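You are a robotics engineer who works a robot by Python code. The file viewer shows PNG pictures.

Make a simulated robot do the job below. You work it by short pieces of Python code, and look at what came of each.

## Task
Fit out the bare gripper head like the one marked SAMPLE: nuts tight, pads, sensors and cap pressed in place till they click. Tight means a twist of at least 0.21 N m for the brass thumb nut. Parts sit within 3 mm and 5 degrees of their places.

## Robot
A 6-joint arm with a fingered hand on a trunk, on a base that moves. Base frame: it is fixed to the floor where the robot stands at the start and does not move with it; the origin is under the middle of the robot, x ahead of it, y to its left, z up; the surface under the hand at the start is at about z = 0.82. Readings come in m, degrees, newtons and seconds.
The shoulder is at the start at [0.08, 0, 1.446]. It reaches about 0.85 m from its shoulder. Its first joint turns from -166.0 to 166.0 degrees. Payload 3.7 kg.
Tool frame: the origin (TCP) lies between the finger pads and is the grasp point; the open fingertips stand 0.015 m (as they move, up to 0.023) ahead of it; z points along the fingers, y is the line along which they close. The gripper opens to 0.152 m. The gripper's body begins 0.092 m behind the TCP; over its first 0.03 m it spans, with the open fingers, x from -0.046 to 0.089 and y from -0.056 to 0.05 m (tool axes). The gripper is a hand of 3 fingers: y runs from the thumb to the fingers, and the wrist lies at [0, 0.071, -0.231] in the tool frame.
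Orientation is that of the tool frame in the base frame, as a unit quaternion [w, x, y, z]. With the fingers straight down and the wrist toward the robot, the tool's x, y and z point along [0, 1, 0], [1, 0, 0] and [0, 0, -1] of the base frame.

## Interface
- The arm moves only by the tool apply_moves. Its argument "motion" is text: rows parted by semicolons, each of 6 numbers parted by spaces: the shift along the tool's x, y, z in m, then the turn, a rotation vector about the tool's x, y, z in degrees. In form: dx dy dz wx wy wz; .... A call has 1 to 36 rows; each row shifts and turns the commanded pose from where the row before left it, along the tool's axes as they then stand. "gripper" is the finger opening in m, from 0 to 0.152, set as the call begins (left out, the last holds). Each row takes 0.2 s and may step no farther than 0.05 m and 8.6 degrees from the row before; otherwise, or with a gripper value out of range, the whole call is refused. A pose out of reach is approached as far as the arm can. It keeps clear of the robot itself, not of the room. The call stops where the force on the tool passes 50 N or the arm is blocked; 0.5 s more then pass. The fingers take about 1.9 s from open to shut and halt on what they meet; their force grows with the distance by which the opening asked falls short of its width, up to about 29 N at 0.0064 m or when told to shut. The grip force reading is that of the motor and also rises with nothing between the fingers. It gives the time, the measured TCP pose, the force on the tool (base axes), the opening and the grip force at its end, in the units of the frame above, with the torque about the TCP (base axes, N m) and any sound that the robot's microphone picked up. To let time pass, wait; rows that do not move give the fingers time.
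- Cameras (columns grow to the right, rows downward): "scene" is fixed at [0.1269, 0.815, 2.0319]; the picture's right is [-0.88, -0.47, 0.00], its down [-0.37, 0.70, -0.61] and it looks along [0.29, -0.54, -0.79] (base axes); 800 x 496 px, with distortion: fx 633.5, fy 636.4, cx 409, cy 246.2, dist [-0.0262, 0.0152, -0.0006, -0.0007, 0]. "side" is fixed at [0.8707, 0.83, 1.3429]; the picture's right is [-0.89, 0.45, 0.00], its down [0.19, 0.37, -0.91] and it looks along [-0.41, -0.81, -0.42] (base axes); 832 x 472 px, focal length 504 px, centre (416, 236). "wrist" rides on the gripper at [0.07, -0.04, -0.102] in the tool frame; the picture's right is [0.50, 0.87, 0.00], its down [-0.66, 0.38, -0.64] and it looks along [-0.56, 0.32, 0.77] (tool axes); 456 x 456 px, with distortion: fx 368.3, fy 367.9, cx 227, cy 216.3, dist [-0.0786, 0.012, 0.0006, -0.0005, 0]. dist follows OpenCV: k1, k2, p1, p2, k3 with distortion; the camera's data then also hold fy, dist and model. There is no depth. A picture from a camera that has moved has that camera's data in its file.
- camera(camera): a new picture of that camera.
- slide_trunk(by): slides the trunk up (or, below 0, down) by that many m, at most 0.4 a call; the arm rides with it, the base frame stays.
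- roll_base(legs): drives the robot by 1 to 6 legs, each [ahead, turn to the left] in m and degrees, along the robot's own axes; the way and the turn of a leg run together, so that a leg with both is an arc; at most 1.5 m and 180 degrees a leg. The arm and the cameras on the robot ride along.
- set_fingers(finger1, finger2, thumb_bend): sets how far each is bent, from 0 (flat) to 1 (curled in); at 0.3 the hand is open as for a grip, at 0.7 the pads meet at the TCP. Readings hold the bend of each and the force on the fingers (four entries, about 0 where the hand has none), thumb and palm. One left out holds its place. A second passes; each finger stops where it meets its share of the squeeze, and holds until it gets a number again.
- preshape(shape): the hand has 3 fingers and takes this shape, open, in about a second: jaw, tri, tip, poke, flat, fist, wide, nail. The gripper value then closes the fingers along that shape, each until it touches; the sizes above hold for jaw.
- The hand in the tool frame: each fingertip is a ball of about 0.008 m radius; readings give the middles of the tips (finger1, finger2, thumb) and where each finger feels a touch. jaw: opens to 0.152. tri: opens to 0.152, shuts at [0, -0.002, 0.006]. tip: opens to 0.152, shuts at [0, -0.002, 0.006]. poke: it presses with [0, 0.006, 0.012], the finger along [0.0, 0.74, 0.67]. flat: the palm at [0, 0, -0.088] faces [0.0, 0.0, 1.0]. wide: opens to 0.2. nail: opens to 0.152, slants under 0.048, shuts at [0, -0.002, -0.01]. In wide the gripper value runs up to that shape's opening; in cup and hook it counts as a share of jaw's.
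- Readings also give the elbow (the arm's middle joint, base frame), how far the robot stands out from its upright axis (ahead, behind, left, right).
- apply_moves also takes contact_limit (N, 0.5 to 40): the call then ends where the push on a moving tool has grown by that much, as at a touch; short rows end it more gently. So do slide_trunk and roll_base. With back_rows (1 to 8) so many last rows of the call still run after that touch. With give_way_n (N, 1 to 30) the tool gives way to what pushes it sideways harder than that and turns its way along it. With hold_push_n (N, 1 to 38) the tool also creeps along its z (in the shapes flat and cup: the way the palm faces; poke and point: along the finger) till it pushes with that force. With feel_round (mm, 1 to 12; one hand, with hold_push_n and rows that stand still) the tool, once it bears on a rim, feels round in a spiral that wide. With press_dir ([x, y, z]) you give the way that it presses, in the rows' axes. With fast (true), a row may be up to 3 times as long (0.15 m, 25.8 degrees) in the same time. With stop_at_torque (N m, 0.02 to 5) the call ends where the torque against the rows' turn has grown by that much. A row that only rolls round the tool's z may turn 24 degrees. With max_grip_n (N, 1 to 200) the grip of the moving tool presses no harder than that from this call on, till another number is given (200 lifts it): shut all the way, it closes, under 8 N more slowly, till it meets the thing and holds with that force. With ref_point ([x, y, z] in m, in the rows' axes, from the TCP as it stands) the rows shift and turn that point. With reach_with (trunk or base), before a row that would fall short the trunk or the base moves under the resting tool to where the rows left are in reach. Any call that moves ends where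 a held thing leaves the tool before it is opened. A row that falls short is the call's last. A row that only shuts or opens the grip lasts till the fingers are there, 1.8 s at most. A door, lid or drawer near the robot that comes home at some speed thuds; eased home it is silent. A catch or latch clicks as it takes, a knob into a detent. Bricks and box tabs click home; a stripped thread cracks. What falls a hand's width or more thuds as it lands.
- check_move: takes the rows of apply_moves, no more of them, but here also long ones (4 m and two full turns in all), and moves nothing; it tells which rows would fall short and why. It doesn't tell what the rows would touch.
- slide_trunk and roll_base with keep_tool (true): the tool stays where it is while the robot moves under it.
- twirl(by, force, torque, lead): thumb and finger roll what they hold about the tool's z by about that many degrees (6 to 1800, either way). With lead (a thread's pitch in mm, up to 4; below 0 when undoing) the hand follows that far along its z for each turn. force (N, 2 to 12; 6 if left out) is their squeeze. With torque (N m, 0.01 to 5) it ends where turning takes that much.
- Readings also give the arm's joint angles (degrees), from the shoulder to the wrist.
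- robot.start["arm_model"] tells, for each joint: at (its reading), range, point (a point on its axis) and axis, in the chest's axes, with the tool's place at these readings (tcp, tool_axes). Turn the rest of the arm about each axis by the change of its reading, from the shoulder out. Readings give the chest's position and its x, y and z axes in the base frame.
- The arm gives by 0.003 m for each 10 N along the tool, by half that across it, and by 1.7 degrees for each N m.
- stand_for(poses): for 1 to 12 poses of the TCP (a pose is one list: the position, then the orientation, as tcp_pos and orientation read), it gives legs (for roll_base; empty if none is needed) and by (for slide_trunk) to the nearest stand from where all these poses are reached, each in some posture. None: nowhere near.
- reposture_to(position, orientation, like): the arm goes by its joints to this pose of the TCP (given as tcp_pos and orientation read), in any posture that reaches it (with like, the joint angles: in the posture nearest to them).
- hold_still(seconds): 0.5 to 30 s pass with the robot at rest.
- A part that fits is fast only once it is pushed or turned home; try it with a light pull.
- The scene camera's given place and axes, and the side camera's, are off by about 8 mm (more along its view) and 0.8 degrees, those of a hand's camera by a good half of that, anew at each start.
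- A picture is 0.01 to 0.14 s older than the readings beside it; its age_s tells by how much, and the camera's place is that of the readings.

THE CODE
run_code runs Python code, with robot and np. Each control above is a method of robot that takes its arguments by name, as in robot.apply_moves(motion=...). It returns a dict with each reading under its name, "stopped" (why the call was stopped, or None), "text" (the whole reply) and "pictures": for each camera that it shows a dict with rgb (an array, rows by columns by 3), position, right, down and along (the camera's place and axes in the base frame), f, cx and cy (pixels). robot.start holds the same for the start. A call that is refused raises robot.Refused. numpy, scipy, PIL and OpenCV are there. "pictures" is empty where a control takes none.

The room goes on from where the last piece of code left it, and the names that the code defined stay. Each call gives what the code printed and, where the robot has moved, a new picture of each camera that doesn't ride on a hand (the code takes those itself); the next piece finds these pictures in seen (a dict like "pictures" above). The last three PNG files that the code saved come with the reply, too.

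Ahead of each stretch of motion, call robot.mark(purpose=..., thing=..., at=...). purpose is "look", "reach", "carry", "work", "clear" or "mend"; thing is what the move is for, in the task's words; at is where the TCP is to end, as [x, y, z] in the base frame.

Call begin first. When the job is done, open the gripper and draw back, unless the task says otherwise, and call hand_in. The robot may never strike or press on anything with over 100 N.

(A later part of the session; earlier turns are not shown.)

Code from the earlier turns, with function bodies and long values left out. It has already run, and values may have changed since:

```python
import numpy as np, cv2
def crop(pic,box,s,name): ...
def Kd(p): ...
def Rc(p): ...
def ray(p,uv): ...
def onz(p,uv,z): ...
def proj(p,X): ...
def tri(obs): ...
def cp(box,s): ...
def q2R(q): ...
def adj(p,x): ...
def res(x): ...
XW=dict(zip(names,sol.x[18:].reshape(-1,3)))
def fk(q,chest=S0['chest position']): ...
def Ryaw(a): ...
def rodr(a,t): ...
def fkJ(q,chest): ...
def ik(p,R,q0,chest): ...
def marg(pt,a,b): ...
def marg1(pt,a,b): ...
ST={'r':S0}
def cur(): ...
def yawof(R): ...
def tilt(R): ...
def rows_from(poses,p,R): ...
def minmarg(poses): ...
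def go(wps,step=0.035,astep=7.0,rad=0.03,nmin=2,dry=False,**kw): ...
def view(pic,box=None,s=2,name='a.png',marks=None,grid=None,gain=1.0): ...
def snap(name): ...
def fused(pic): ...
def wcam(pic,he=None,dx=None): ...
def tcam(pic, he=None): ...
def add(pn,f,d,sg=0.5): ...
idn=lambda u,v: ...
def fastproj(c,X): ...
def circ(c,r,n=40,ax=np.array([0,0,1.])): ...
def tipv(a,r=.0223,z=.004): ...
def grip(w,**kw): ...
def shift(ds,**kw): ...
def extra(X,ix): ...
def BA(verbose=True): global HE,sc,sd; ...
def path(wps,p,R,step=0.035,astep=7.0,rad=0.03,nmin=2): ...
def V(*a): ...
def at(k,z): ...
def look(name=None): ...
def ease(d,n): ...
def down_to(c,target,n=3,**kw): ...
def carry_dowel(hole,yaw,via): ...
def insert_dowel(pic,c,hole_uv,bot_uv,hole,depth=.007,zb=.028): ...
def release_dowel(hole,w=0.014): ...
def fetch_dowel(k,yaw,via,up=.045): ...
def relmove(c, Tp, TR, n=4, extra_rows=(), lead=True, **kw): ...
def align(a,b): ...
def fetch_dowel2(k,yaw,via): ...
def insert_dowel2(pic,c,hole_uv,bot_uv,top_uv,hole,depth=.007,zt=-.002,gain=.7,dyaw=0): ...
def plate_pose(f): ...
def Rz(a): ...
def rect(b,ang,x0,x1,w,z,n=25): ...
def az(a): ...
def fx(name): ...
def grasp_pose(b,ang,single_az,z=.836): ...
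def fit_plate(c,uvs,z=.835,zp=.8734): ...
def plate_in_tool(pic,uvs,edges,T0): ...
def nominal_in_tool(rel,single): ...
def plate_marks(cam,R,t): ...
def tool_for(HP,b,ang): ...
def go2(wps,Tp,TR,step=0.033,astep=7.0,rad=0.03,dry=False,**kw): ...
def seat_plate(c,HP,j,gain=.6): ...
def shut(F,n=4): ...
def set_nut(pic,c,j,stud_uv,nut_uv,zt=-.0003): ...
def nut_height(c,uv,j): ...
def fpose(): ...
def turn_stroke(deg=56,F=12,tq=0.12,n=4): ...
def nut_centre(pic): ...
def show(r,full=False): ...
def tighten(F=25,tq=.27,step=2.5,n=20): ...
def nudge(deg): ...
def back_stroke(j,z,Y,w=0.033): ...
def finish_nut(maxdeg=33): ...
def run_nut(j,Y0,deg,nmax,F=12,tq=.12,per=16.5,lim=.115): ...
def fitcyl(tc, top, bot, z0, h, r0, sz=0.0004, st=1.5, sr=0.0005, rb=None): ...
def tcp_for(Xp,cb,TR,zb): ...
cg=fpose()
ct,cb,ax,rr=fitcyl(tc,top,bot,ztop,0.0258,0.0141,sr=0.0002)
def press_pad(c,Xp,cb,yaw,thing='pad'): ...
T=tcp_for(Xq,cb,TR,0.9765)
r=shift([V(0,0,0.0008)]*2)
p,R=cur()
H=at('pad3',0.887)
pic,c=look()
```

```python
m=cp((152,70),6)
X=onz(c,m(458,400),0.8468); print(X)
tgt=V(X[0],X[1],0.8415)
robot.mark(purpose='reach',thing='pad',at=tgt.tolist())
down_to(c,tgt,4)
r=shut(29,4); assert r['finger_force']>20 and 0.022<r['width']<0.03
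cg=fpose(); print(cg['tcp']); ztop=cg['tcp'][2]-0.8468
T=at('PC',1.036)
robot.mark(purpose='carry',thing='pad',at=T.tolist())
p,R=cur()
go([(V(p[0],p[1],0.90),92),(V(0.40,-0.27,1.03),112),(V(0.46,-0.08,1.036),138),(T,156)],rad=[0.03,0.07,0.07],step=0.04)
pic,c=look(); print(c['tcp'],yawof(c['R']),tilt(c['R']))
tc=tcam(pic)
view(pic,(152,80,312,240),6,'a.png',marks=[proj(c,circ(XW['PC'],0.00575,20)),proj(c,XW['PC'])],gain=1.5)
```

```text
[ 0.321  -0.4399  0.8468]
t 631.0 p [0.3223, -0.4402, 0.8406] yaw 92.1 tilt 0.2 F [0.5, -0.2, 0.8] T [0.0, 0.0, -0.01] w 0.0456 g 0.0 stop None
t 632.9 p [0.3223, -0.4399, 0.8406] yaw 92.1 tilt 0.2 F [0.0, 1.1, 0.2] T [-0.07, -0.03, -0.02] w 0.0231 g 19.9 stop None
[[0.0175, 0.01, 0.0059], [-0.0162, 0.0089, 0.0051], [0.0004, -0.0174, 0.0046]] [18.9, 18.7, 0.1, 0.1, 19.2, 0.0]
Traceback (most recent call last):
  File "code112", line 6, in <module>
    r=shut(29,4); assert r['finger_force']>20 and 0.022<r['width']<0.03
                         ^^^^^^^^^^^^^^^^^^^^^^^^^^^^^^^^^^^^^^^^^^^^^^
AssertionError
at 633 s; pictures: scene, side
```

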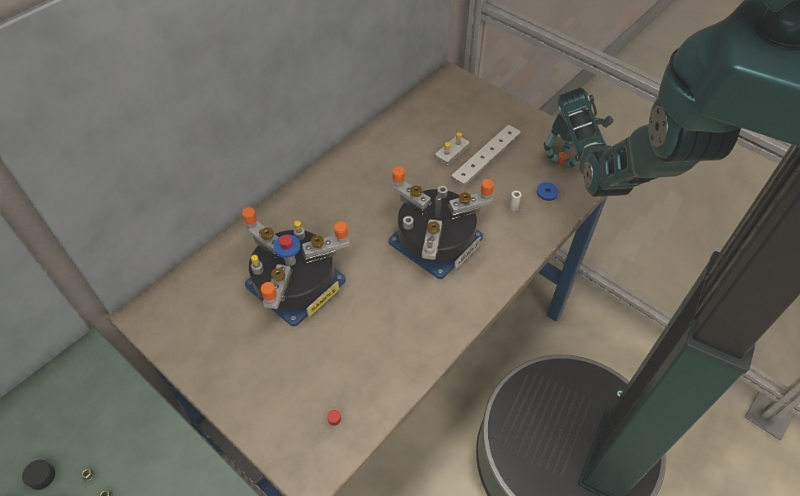

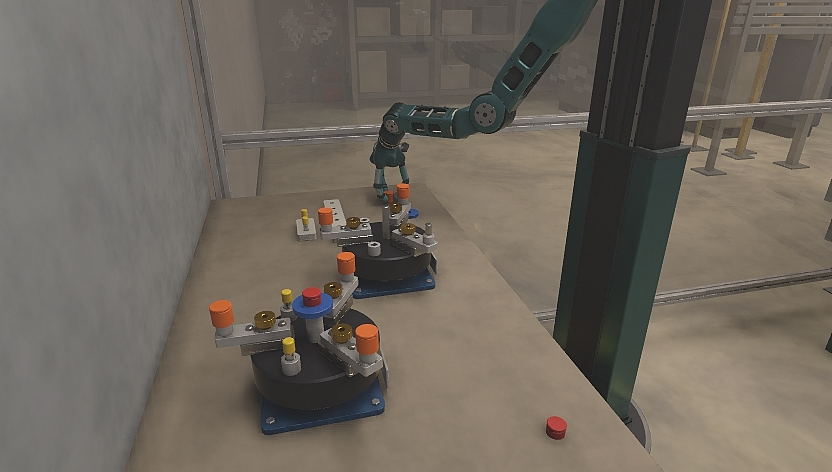

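```python
pic,c=look(); tc=tcam(pic); print(c['tcp'],r['touch'])
view(pic,(152,80,312,240),6,'a.png',marks=[proj(tc,circ(ct,rr,40,ax)),proj(tc,circ(cb,rr,40,ax))],gain=1.5)
```

```text
[ 0.3222 -0.44    0.8411] [[0.0132, 0.0079, 0.0058], [-0.0122, 0.0076, 0.0047], [-0.0001, -0.012, 0.0059]]
at 633 s; pictures: a.png
```

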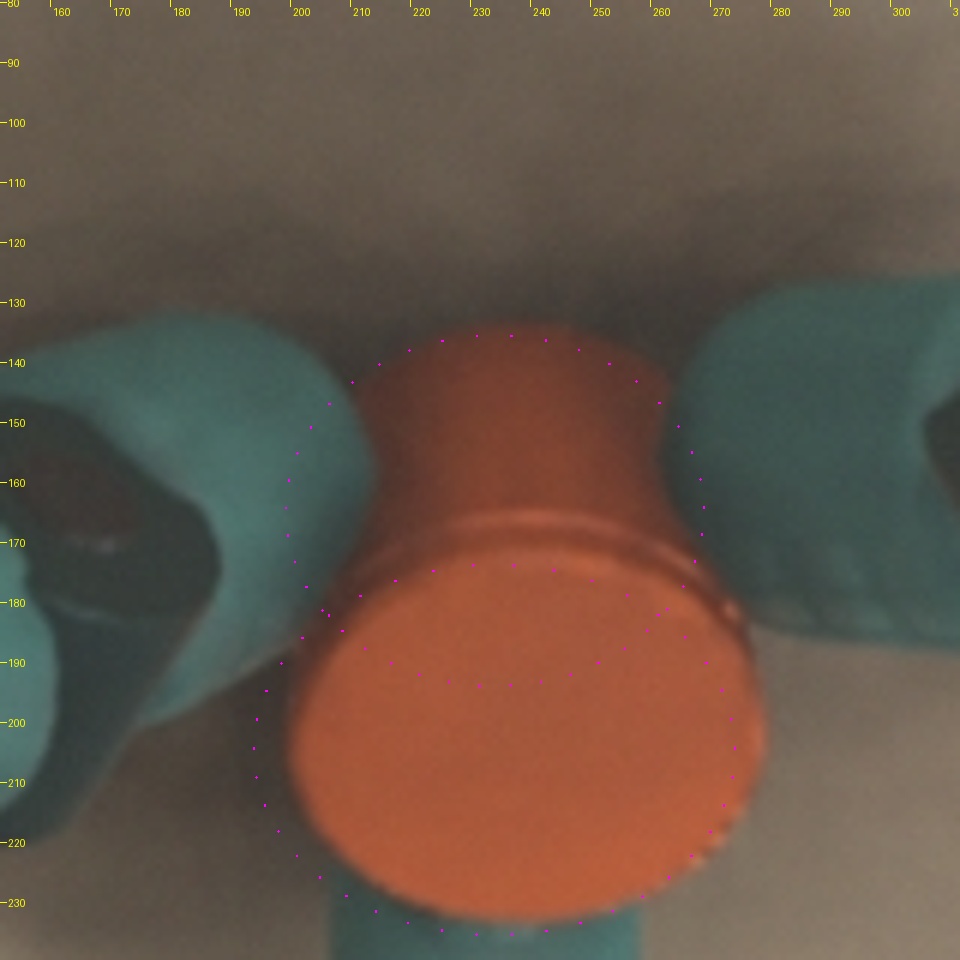

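```python
ztop=c['tcp'][2]-0.8468
T=at('PC',1.036)
robot.mark(purpose='carry',thing='pad',at=T.tolist())
p,R=cur()
r=go([(V(p[0],p[1],0.90),92),(V(0.40,-0.27,1.03),112),(V(0.46,-0.08,1.036),138),(T,156)],rad=[0.03,0.07,0.07],step=0.04)
print(r['fingertips'],r['touch'])
pic,c=look(); print(c['tcp'],yawof(c['R']),tilt(c['R']))
tc=tcam(pic)
view(pic,(152,80,312,240),6,'a.png',marks=[proj(c,circ(XW['PC'],0.00575,20)),proj(c,XW['PC'])],gain=1.3)
```

```text
t 637.4 p [0.4651, 0.0723, 1.0359] yaw 155.8 tilt 0.3 F [-0.3, -0.8, 0.8] T [0.03, 0.02, 0.0] w 0.0227 g 20.4 stop None
[[0.0175, 0.01, 0.0059], [-0.0162, 0.0089, 0.0051], [-0.0003, -0.0166, 0.0064]] [[0.0131, 0.0081, 0.0057], [-0.0121, 0.0078, 0.0045], [0.0002, -0.0117, 0.006]]
[0.4652 0.0732 1.0363] 155.8061128851021 0.31705484312877574
at 637 s; pictures: scene, side, a.png
```

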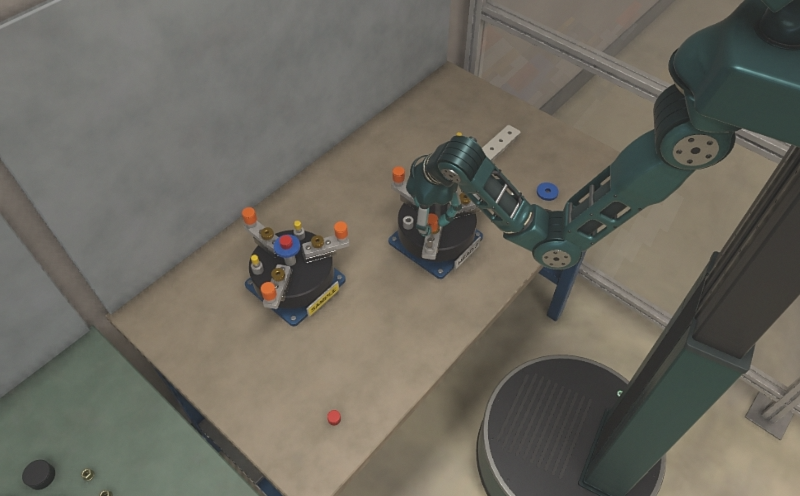

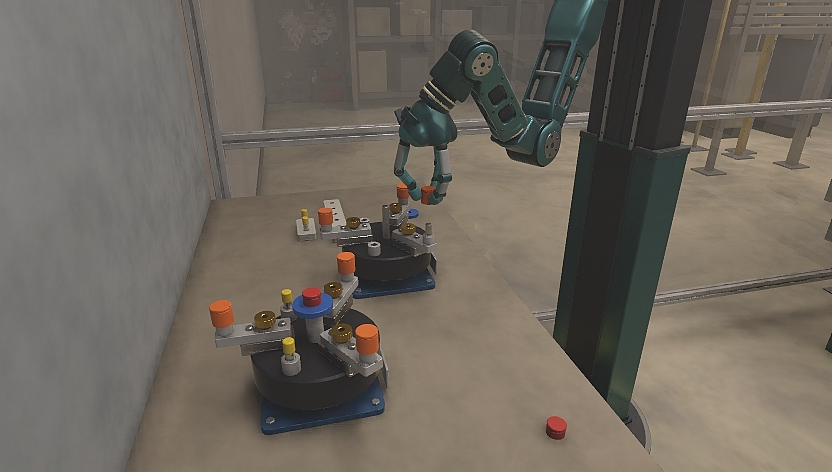

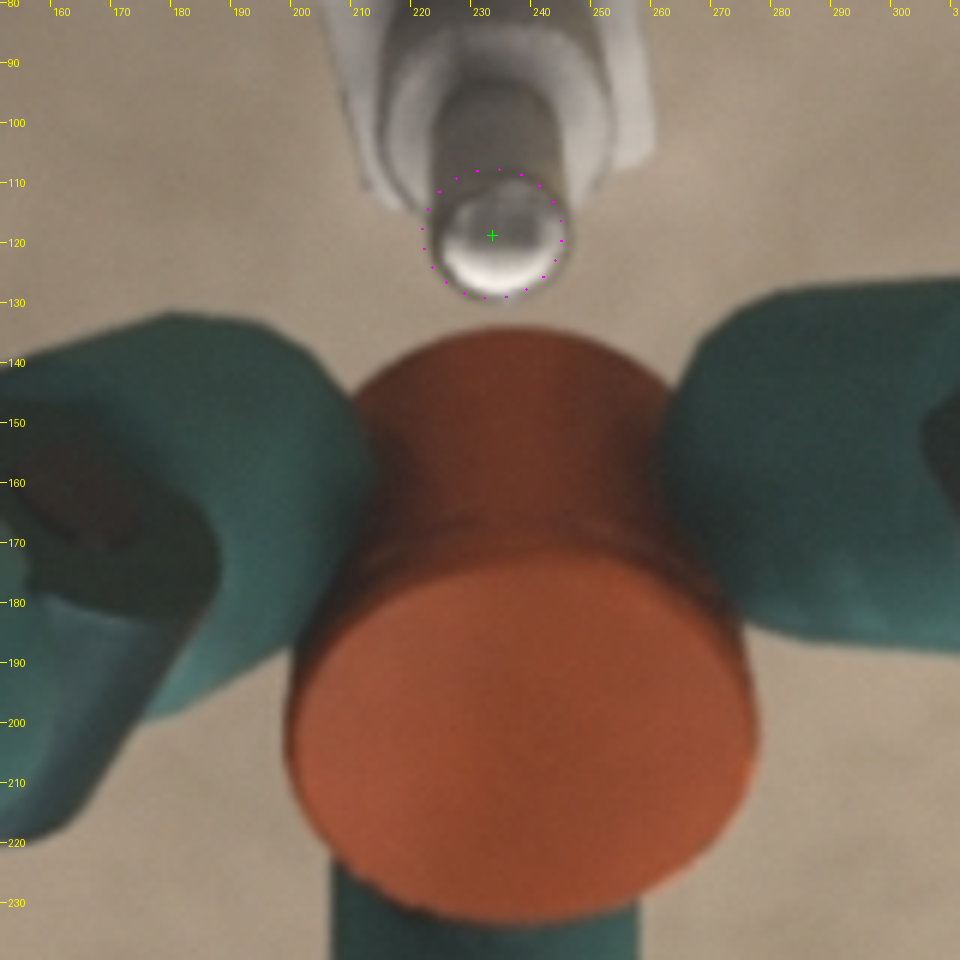

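```python
m=cp((152,80),6)
top=[m(*q) for q in [(522,556),(520,926),(290,742),(757,742),(370,888),(670,880),(390,592),(655,585)]]
bot=[m(*q) for q in [(517,326),(365,388),(668,385),(440,338),(595,339)]]
ct,cb,ax,rr=fitcyl(tc,top,bot,ztop,0.0258,0.0141,sr=0.0002)
Xp=onz(c,m(499,237),0.9762); print(Xp,XW['PC']); XW['PC']=Xp
TOCAM=V(0.868,-0.496,0)
cbb=cb+0.0011*TOCAM
TR=Ryaw(156); T=tcp_for(Xp,cbb,TR,0.9762+0.002); print(T)
robot.mark(purpose='carry',thing='pad',at=T.tolist())
relmove(c,T,TR,4)
pic,c=look(); e=T-c['tcp']; print('err',e,c['R'][:,2])
view(pic,(182,90,282,190),9,'a.png',marks=[proj(c,circ(V(Xp[0],Xp[1],0.953),0.0105,40)),proj(c,circ(V(Xp[0],Xp[1],0.9378),0.0105,40)),proj(tc,circ(cb,rr,40,ax))],gain=1.5)
```

```text
top [-0.46  2.82 -6.05] bot [-0.08  2.45 19.74] tilt [ 0.86 -0.82] r 14.15 res [ 0.5  1.2 -2.  -1.6  1.9 -1.  -0.5  0.2  1.1 -1.8 -0.1  1.2  1.1 -0.8  0.6 -0.5  0.3]
[0.4632 0.0732 0.9762] [0.4638 0.0731 0.9762]
[0.4653 0.0732 0.9979]
t 638.7 p [0.4658, 0.0717, 0.9994] yaw 155.8 tilt 0.3 F [0.6, -0.1, -0.3] T [-0.01, 0.02, 0.0] w 0.0226 g 20.0 stop None
err [-0.0007  0.001  -0.0021] [ 0.0058 -0.0006 -1.    ]
at 639 s; pictures: scene, side, a.png
```

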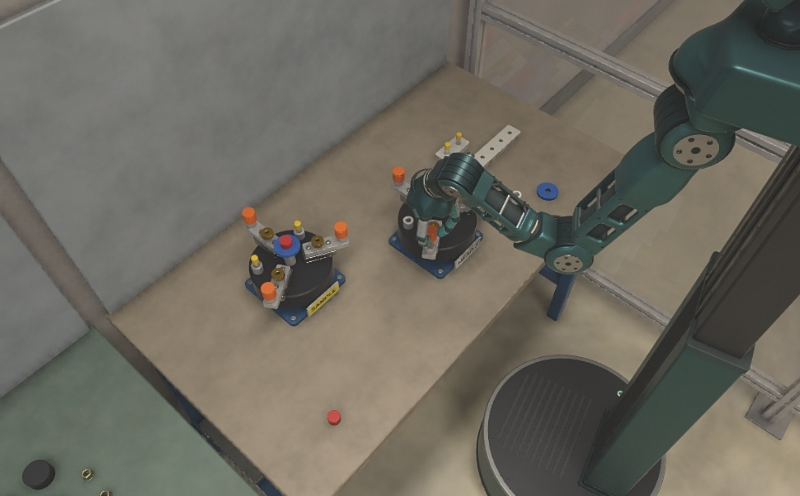

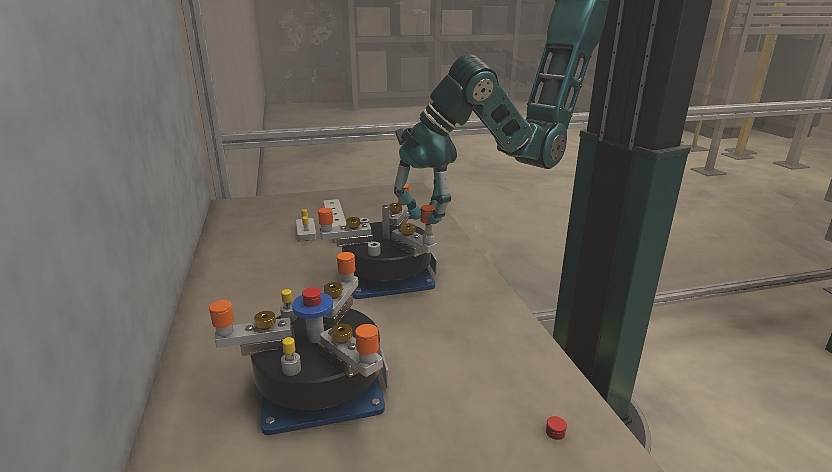

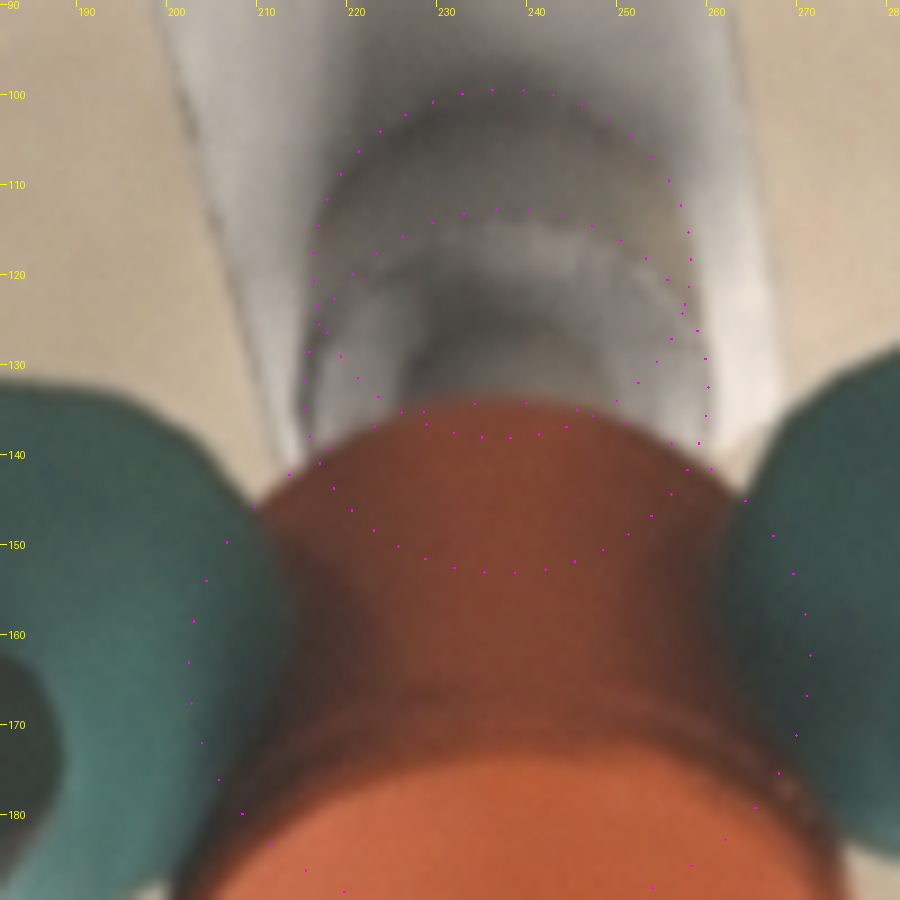

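```python
robot.mark(purpose='work',thing='pad',at=[T[0],T[1],0.970])
z0=c['tcp'][2]
r=shift([V(e[0],e[1],-0.002)]+[V(0,0,-0.0035)]*6,contact_limit=7)
c1=fpose(); print(c1['tcp'])
if not r['stopped']:
    z1=c1['tcp'][2]; d=z1-0.9635
    r=shift([V(0,0,-d/4)]*4,contact_limit=28); print(fpose()['tcp'])
pic,c=look()
view(pic,(152,80,312,240),6,'a.png',marks=[proj(tc,circ(ct,rr,40,ax)),proj(tc,circ(cb,rr,40,ax))],gain=1.3)
```

```text
t 640.6 p [0.4652, 0.073, 0.9754] yaw 155.8 tilt 0.3 F [-1.1, 0.5, 0.2] T [0.02, -0.01, -0.03] w 0.0233 g 20.4 stop None
[0.4651 0.0736 0.976 ]
t 641.9 p [0.4657, 0.0726, 0.9702] yaw 155.8 tilt 1.0 F [-0.3, -1.1, 17.0] T [-0.01, 0.08, -0.02] w 0.0245 g 29.4 stop None
    {'heard': 'snap'}
[0.4653 0.0738 0.9707]
at 642 s; pictures: scene, side, a.png
```

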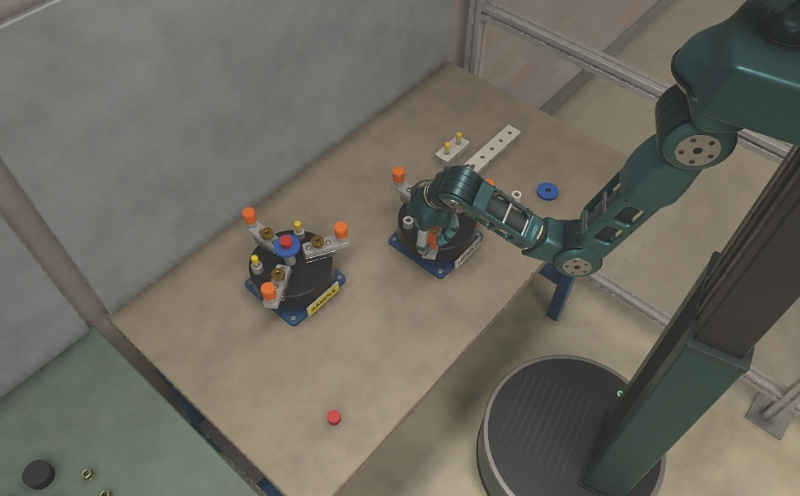

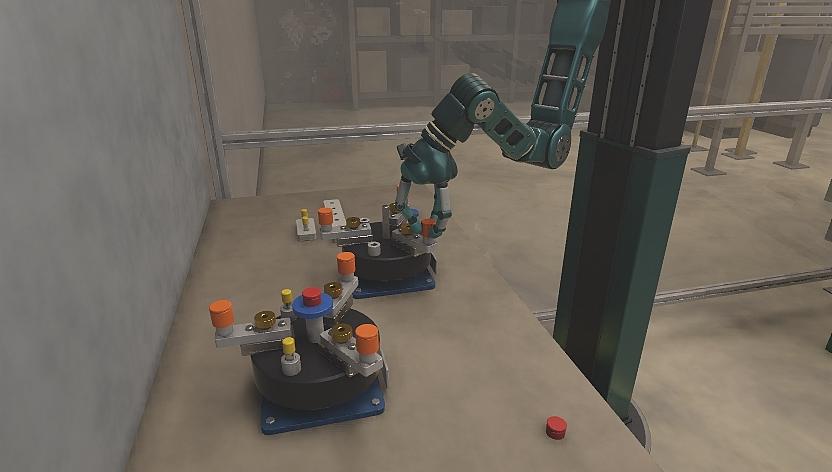

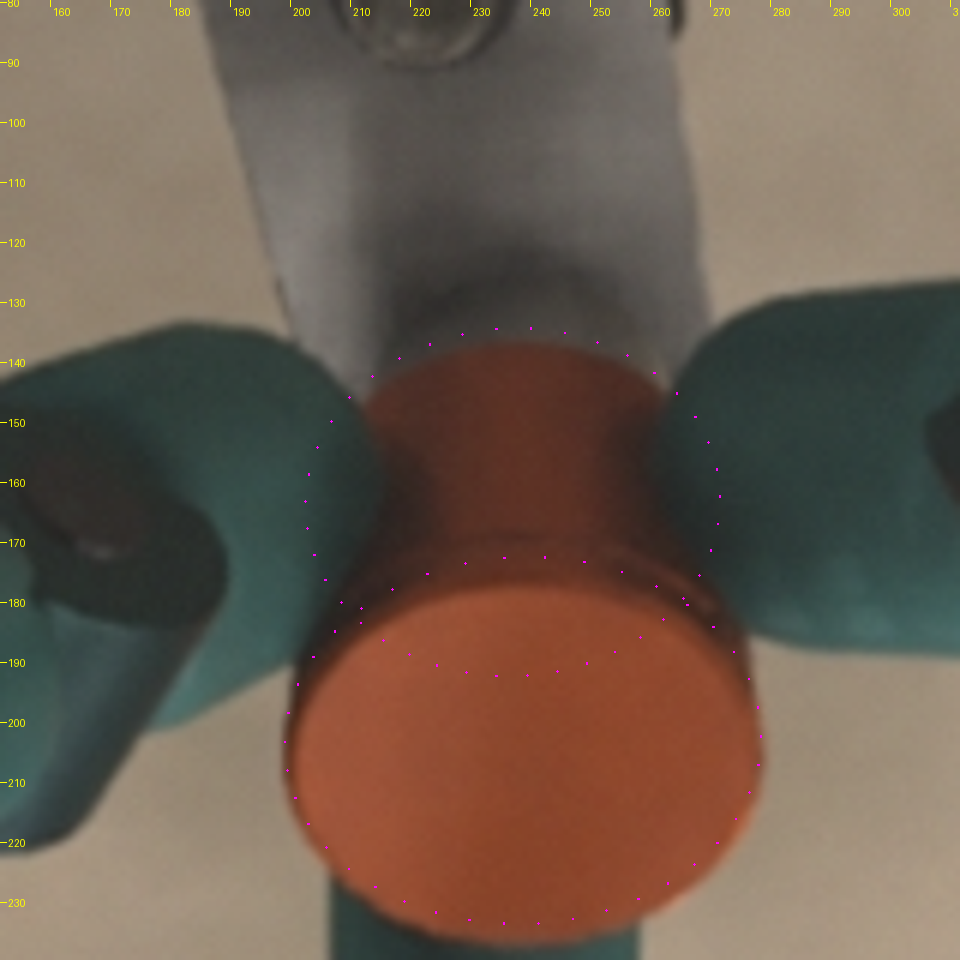

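```python
robot.mark(purpose='work',thing='pad',at=[0.4653,0.0735,0.972])
r=shift([V(0,0,0.0045),V(0,0,0.0045),V(0,0,0.0026)]); print(fpose()['tcp'])
for ch in [1.28,1.30,1.32,1.34,1.36]:
    print('chest',ch)
    for nm,pt in [('sen1',at('sen1',0.868)),('sen2',at('sen2',0.868)),('so1',at('sock1',1.005)),('so2',at('sock2',1.02)),('so1l',at('sock1',0.945)),('so2l',at('sock2',0.945))]:
        print('  ',nm,[(y,round(marg1(pt,y,[0,0,ch]))) for y in [100,110,120,130,140,150,160,170]])
```

```text
t 643.0 p [0.4647, 0.0728, 0.9723] yaw 155.9 tilt 0.3 F [1.1, 0.0, -5.8] T [0.04, 0.0, 0.01] w 0.0238 g 28.9 stop None
[0.4653 0.0736 0.9728]
chest 1.28
   sen1 [(100, 10), (110, 19), (120, 24), (130, 12), (140, -1), (150, -14), (160, -27), (170, -40)]
   sen2 [(100, 22), (110, 28), (120, 28), (130, 16), (140, 4), (150, -8), (160, -20), (170, -32)]
   so1 [(100, -6), (110, -3), (120, -1), (130, 1), (140, 2), (150, 2), (160, -4), (170, -10)]
   so2 [(100, -12), (110, -8), (120, -5), (130, -2), (140, 0), (150, 1), (160, 3), (170, -1)]
   so1l [(100, 0), (110, 4), (120, 7), (130, 10), (140, 12), (150, 4), (160, -3), (170, -11)]
   so2l [(100, -4), (110, 0), (120, 4), (130, 7), (140, 10), (150, 13), (160, 9), (170, 1)]
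chest 1.3
   sen1 [(100, -6), (110, 12), (120, 19), (130, 13), (140, -1), (150, -14), (160, -28), (170, -41)]
   sen2 [(100, 16), (110, 24), (120, 29), (130, 17), (140, 5), (150, -8), (160, -21), (170, -34)]
   so1 [(100, -4), (110, -1), (120, 2), (130, 4), (140, 5), (150, 3), (160, -4), (170, -11)]
   so2 [(100, -10), (110, -6), (120, -3), (130, 0), (140, 2), (150, 4), (160, 6), (170, -1)]
   so1l [(100, 3), (110, 7), (120, 10), (130, 13), (140, 13), (150, 5), (160, -3), (170, -11)]
   so2l [(100, -2), (110, 2), (120, 6), (130, 10), (140, 13), (150, 16), (160, 10), (170, 2)]
chest 1.32
   sen1 [(100, -99), (110, 0), (120, 11), (130, 15), (140, 0), (150, -15), (160, -29), (170, -44)]
   sen2 [(100, 8), (110, 18), (120, 24), (130, 19), (140, 5), (150, -8), (160, -22), (170, -35)]
   so1 [(100, -2), (110, 1), (120, 4), (130, 7), (140, 9), (150, 3), (160, -4), (170, -11)]
   so2 [(100, -8), (110, -4), (120, -1), (130, 3), (140, 5), (150, 7), (160, 7), (170, 0)]
   so1l [(100, 6), (110, 10), (120, 13), (130, 16), (140, 14), (150, 6), (160, -3), (170, -11)]
   so2l [(100, 0), (110, 5), (120, 9), (130, 13), (140, 16), (150, 19), (160, 11), (170, 2)]
chest 1.34
   sen1 [(100, -99), (110, -99), (120, -6), (130, 7), (140, 1), (150, -16), (160, -32), (170, -51)]
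   sen2 [(100, -99), (110, 9), (120, 17), (130, 20), (140, 6), (150, -8), (160, -23), (170, -37)]
   so1 [(100, 0), (110, 4), (120, 7), (130, 10), (140, 12), (150, 4), (160, -3), (170, -11)]
   so2 [(100, -6), (110, -2), (120, 2), (130, 5), (140, 8), (150, 10), (160, 8), (170, 1)]
   so1l [(100, 8), (110, 13), (120, 16), (130, 20), (140, 15), (150, 7), (160, -2), (170, -12)]
   so2l [(100, 3), (110, 7), (120, 12), (130, 16), (140, 19), (150, 21), (160, 12), (170, 3)]
chest 1.36
   sen1 [(100, -99), (110, -99), (120, -99), (130, -99), (140, -99), (150, -99), (160, -99), (170, -99)]
   sen2 [(100, -99), (110, -99), (120, 8), (130, 14), (140, 7), (150, -8), (160, -24), (170, -40)]
   so1 [(100, 3), (110, 7), (120, 10), (130, 13), (140, 13), (150, 5), (160, -3), (170, -11)]
   so2 [(100, -4), (110, 0), (120, 4), (130, 8), (140, 11), (150, 13), (160, 9), (170, 1)]
   so1l [(100, 11), (110, 16), (120, 20), (130, 23), (140, 17), (150, 7), (160, -2), (170, -12)]
   so2l [(100, 5), (110, 10), (120, 15), (130, 19), (140, 23), (150, 22), (160, 13), (170, 3)]
at 643 s; pictures: scene, side
```

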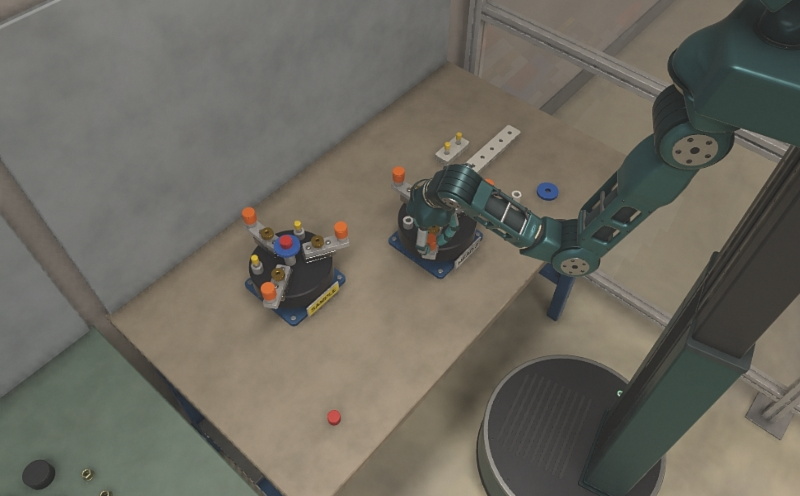

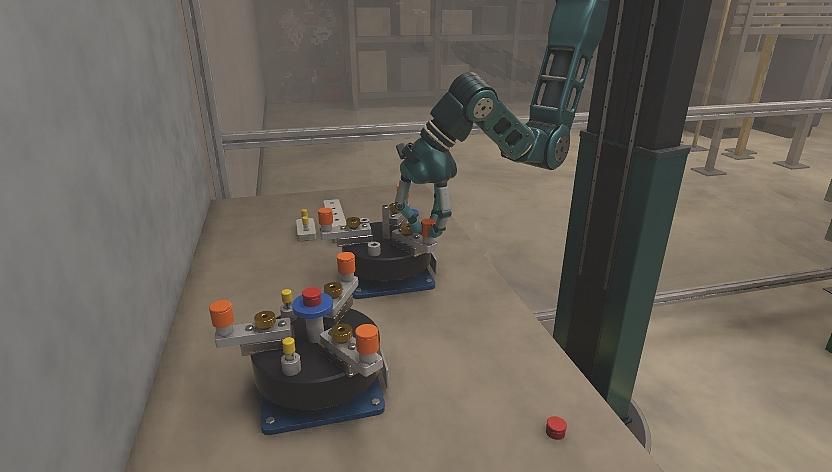

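```python
p,R=cur()
robot.mark(purpose='clear',thing='pad',at=[p[0],p[1],1.02])
grip(0.040)
p,R=cur()
H=at('sen2',0.912)
robot.mark(purpose='reach',thing='sensor',at=H.tolist())
go([(V(p[0],p[1],1.025),156),(V(0.55,-0.08,1.025),140),(H+V(0,0,0.082),125)],rad=[0.02,0.08],step=0.04)
show(robot.slide_trunk(by=-0.082)); print(ST['r']['chest position'])
pic,c=look(); print(c['tcp'],yawof(c['R']))
view(pic,(172,70,292,190),8,'a.png',marks=[proj(c,circ(XW['sen2'],0.008)),proj(c,XW['sen2']),proj(c,circ(at('sen2',0.8365),0.006))],gain=1.5)
view(pic,None,2,'b.png',gain=1.3)
```

```text
t 645.4 p [0.4646, 0.0727, 0.9718] yaw 155.8 tilt 0.3 F [0.3, -0.1, -0.3] T [0.01, 0.01, -0.03] w 0.0418 g 0.0 stop None
t 648.9 p [0.6023, -0.3032, 0.9949] yaw 125.4 tilt 0.3 F [0.2, 0.4, 0.5] T [-0.02, 0.01, -0.03] w 0.0418 g 0.0 stop None
t 650.4 p [0.6014, -0.3013, 0.9149] yaw 125.4 tilt 0.2 F [-0.2, 0.2, -0.2] T [0.0, 0.0, -0.03] w 0.0418 g 0.0 stop None
[0.0011, -0.0001, 1.3261]
[ 0.602  -0.3014  0.9145] 125.34396218733994
at 650 s; pictures: scene, side, a.png, b.png
```

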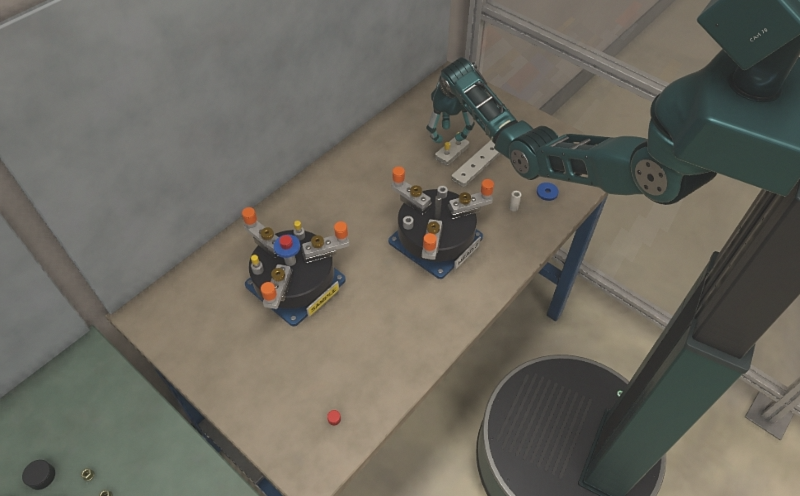

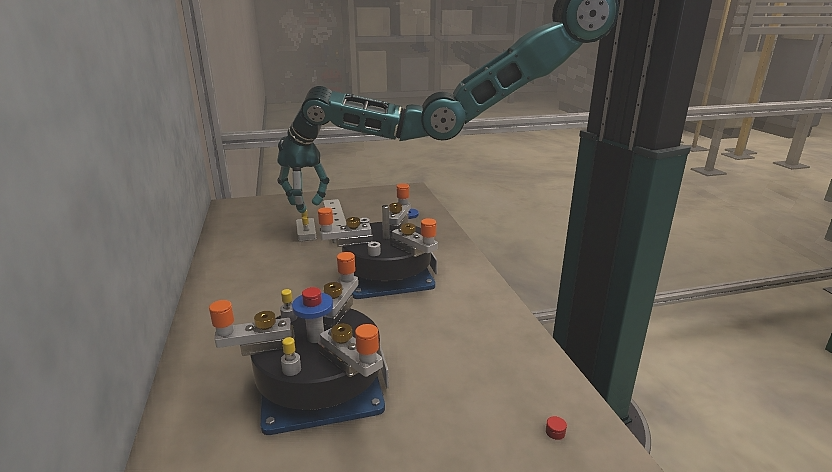

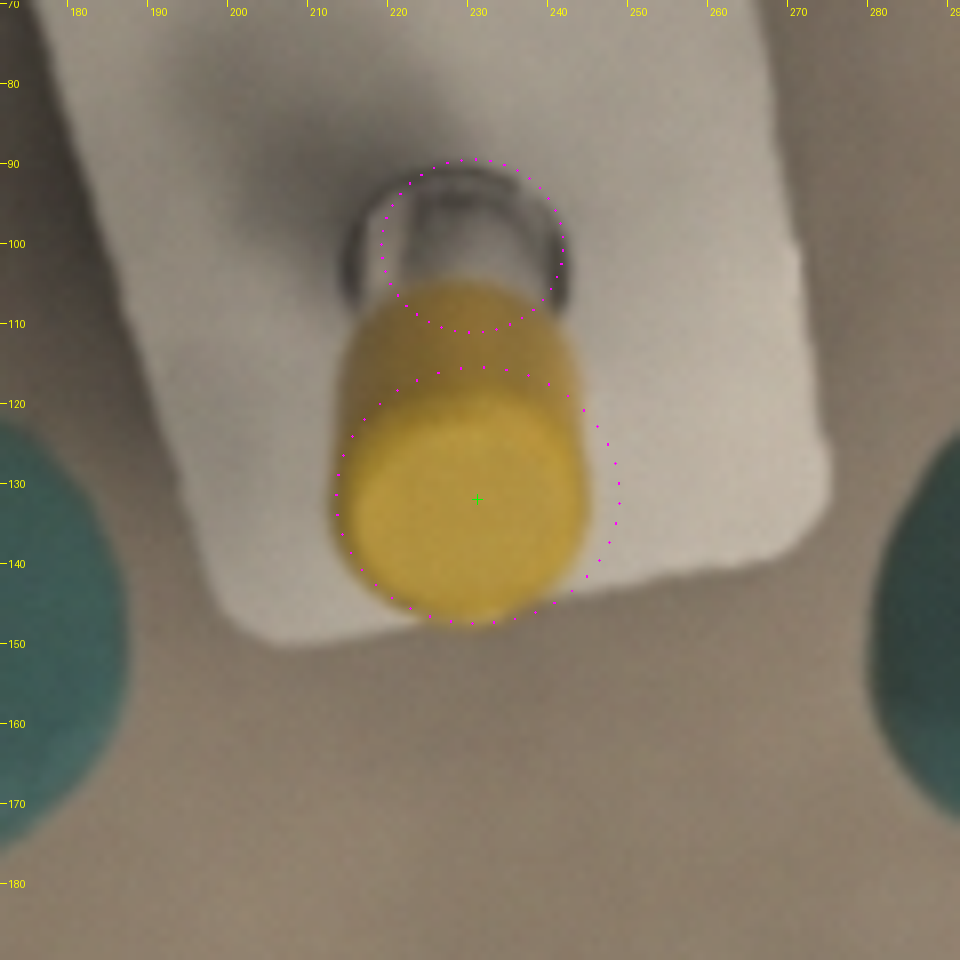

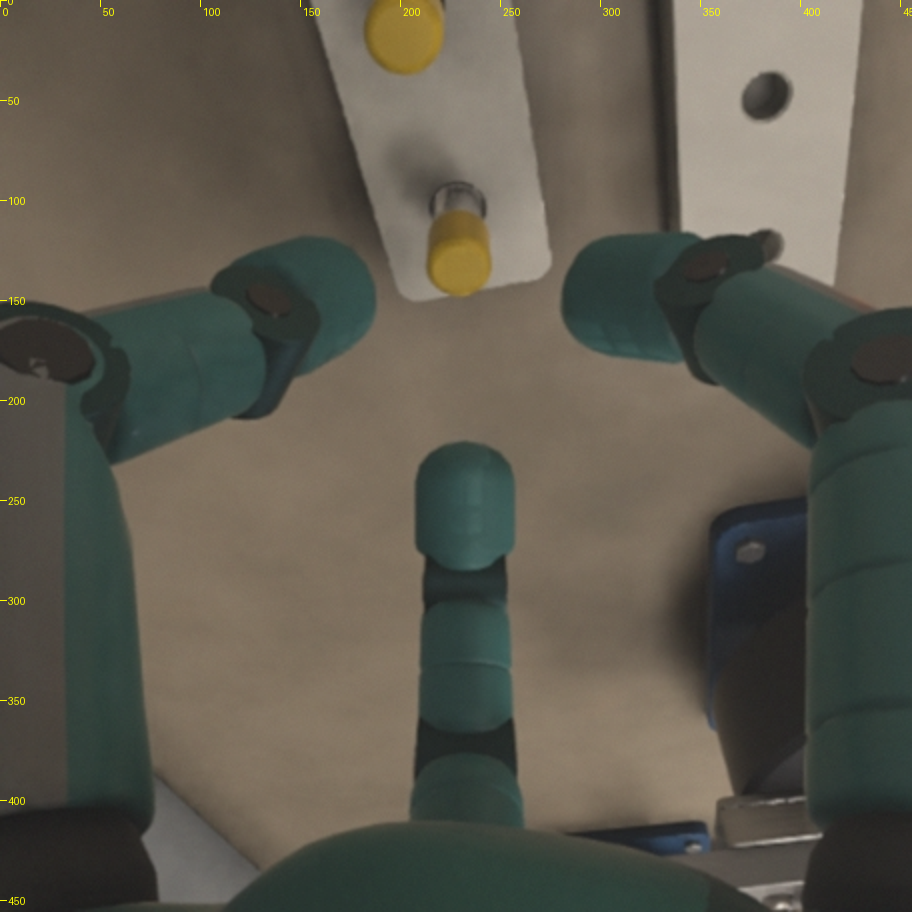

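```python
m=cp((172,70),8)
X=onz(c,m(461,510),0.8724); print(X, np.linalg.norm(onz(c,m(590,505),0.8724)-onz(c,m(331,515),0.8724)))
for z in [0.852,0.855,0.858,0.861]:
    print(z,np.linalg.norm((onz(c,m(457,278),z)-X)[:2]))
print('hole',onz(c,m(455,267),0.8365))
tgt=V(X[0],X[1],0.8690)
robot.mark(purpose='reach',thing='sensor',at=tgt.tolist())
down_to(c,tgt,4)
r=shut(29,4); print(r['touch'])
pic,c=look(); tc=tcam(pic); print(c['tcp']); ztop=c['tcp'][2]-0.8724
view(pic,(172,105,292,225),8,'a.png',marks=[proj(tc,circ(V(0,0,ztop),0.0073)),proj(tc,circ(V(0,0,ztop+0.036),0.006))],gain=1.5)
```

```text
[ 0.6023 -0.3032  0.8724] 0.014678222028699978
0.852 0.0051462602801970285
0.855 0.006427138479420114
0.858 0.007708062435539197
0.861 0.008989012587660307
hole [ 0.6028 -0.3027  0.8365]
t 651.6 p [0.6016, -0.3032, 0.8673] yaw 125.4 tilt 0.2 F [-0.4, -0.8, 1.4] T [-0.01, 0.01, 0.0] w 0.0418 g 0.0 stop None
t 653.9 p [0.6014, -0.3035, 0.8668] yaw 125.3 tilt 0.1 F [-0.9, 0.7, 0.4] T [-0.01, -0.02, 0.03] w 0.013 g 20.8 stop None
[[0.01, 0.0066, 0.0051], [-0.012, 0.0066, 0.0059], [-0.0007, -0.0113, 0.0043]] [18.2, 18.7, 0.0, 0.0, 19.1, 0.1]
[[0.0052, 0.0045, 0.0049], [-0.0086, 0.005, 0.006], [-0.0016, -0.0063, 0.0054]]
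[ 0.6024 -0.3035  0.867 ]
at 654 s; pictures: scene, side, a.png
```

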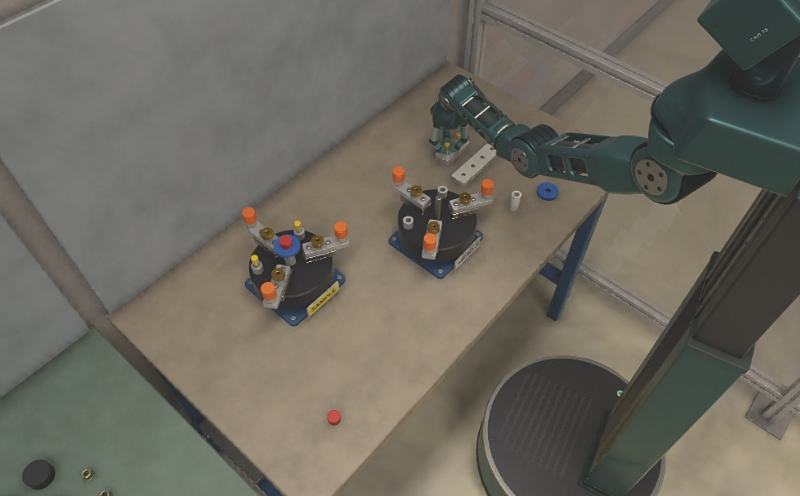

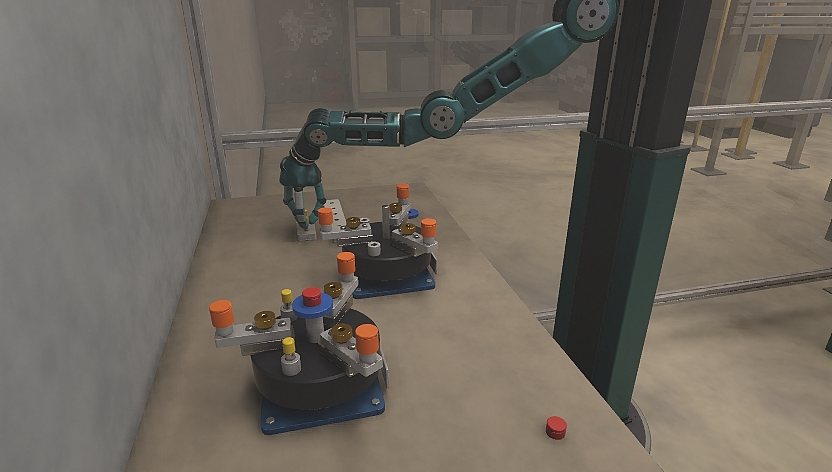

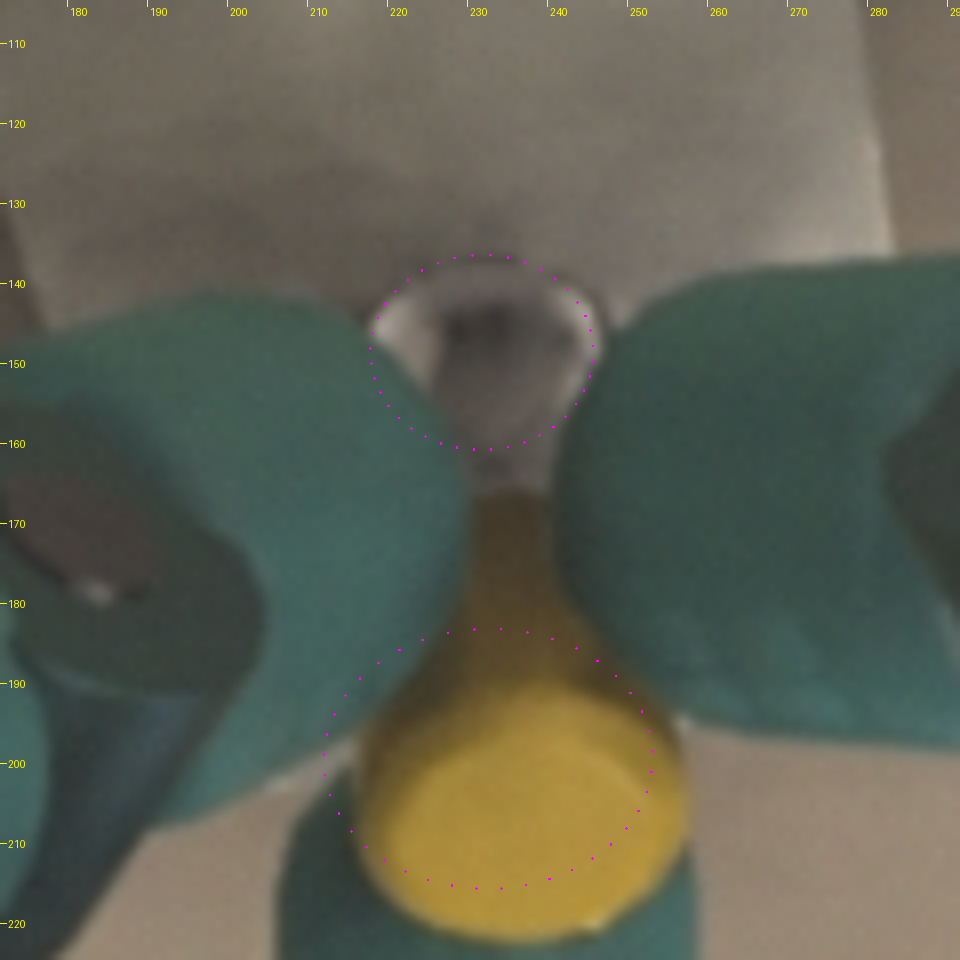

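```python
T=at('sock2',1.010)
robot.mark(purpose='carry',thing='sensor',at=T.tolist())
p,R=cur()
r=go([(V(p[0],p[1],0.925),125.3),(V(0.585,-0.19,1.028),132),(V(0.556,-0.035,1.028),146),(T,150)],rad=[0.03,0.07,0.03],step=0.04)
print(r['fingertips'],r['touch'])
pic,c=look(); print(c['tcp'],yawof(c['R']),tilt(c['R']))
tc=tcam(pic)
view(pic,(162,70,322,230),6,'a.png',marks=[proj(c,circ(XW['sock2'],0.013,40)),proj(c,XW['sock2'])],gain=1.4)
view(pic,(192,70,272,150),12,'b.png',gain=1.4)
```

```text
t 657.2 p [0.5503, 0.0113, 1.0114] yaw 149.8 tilt 0.2 F [-0.4, -0.2, -1.0] T [0.0, 0.01, 0.02] w 0.0129 g 29.7 stop None
[[0.0099, 0.0057, 0.0052], [-0.012, 0.0066, 0.0059], [0.0004, -0.0103, 0.0038]] [[0.0053, 0.0055, 0.0047], [-0.0078, 0.0049, 0.0046], [-0.0005, -0.0058, 0.0053]]
[0.5511 0.0119 1.0123] 149.7746698263822 0.11179539527064017
at 657 s; pictures: scene, side, a.png, b.png
```

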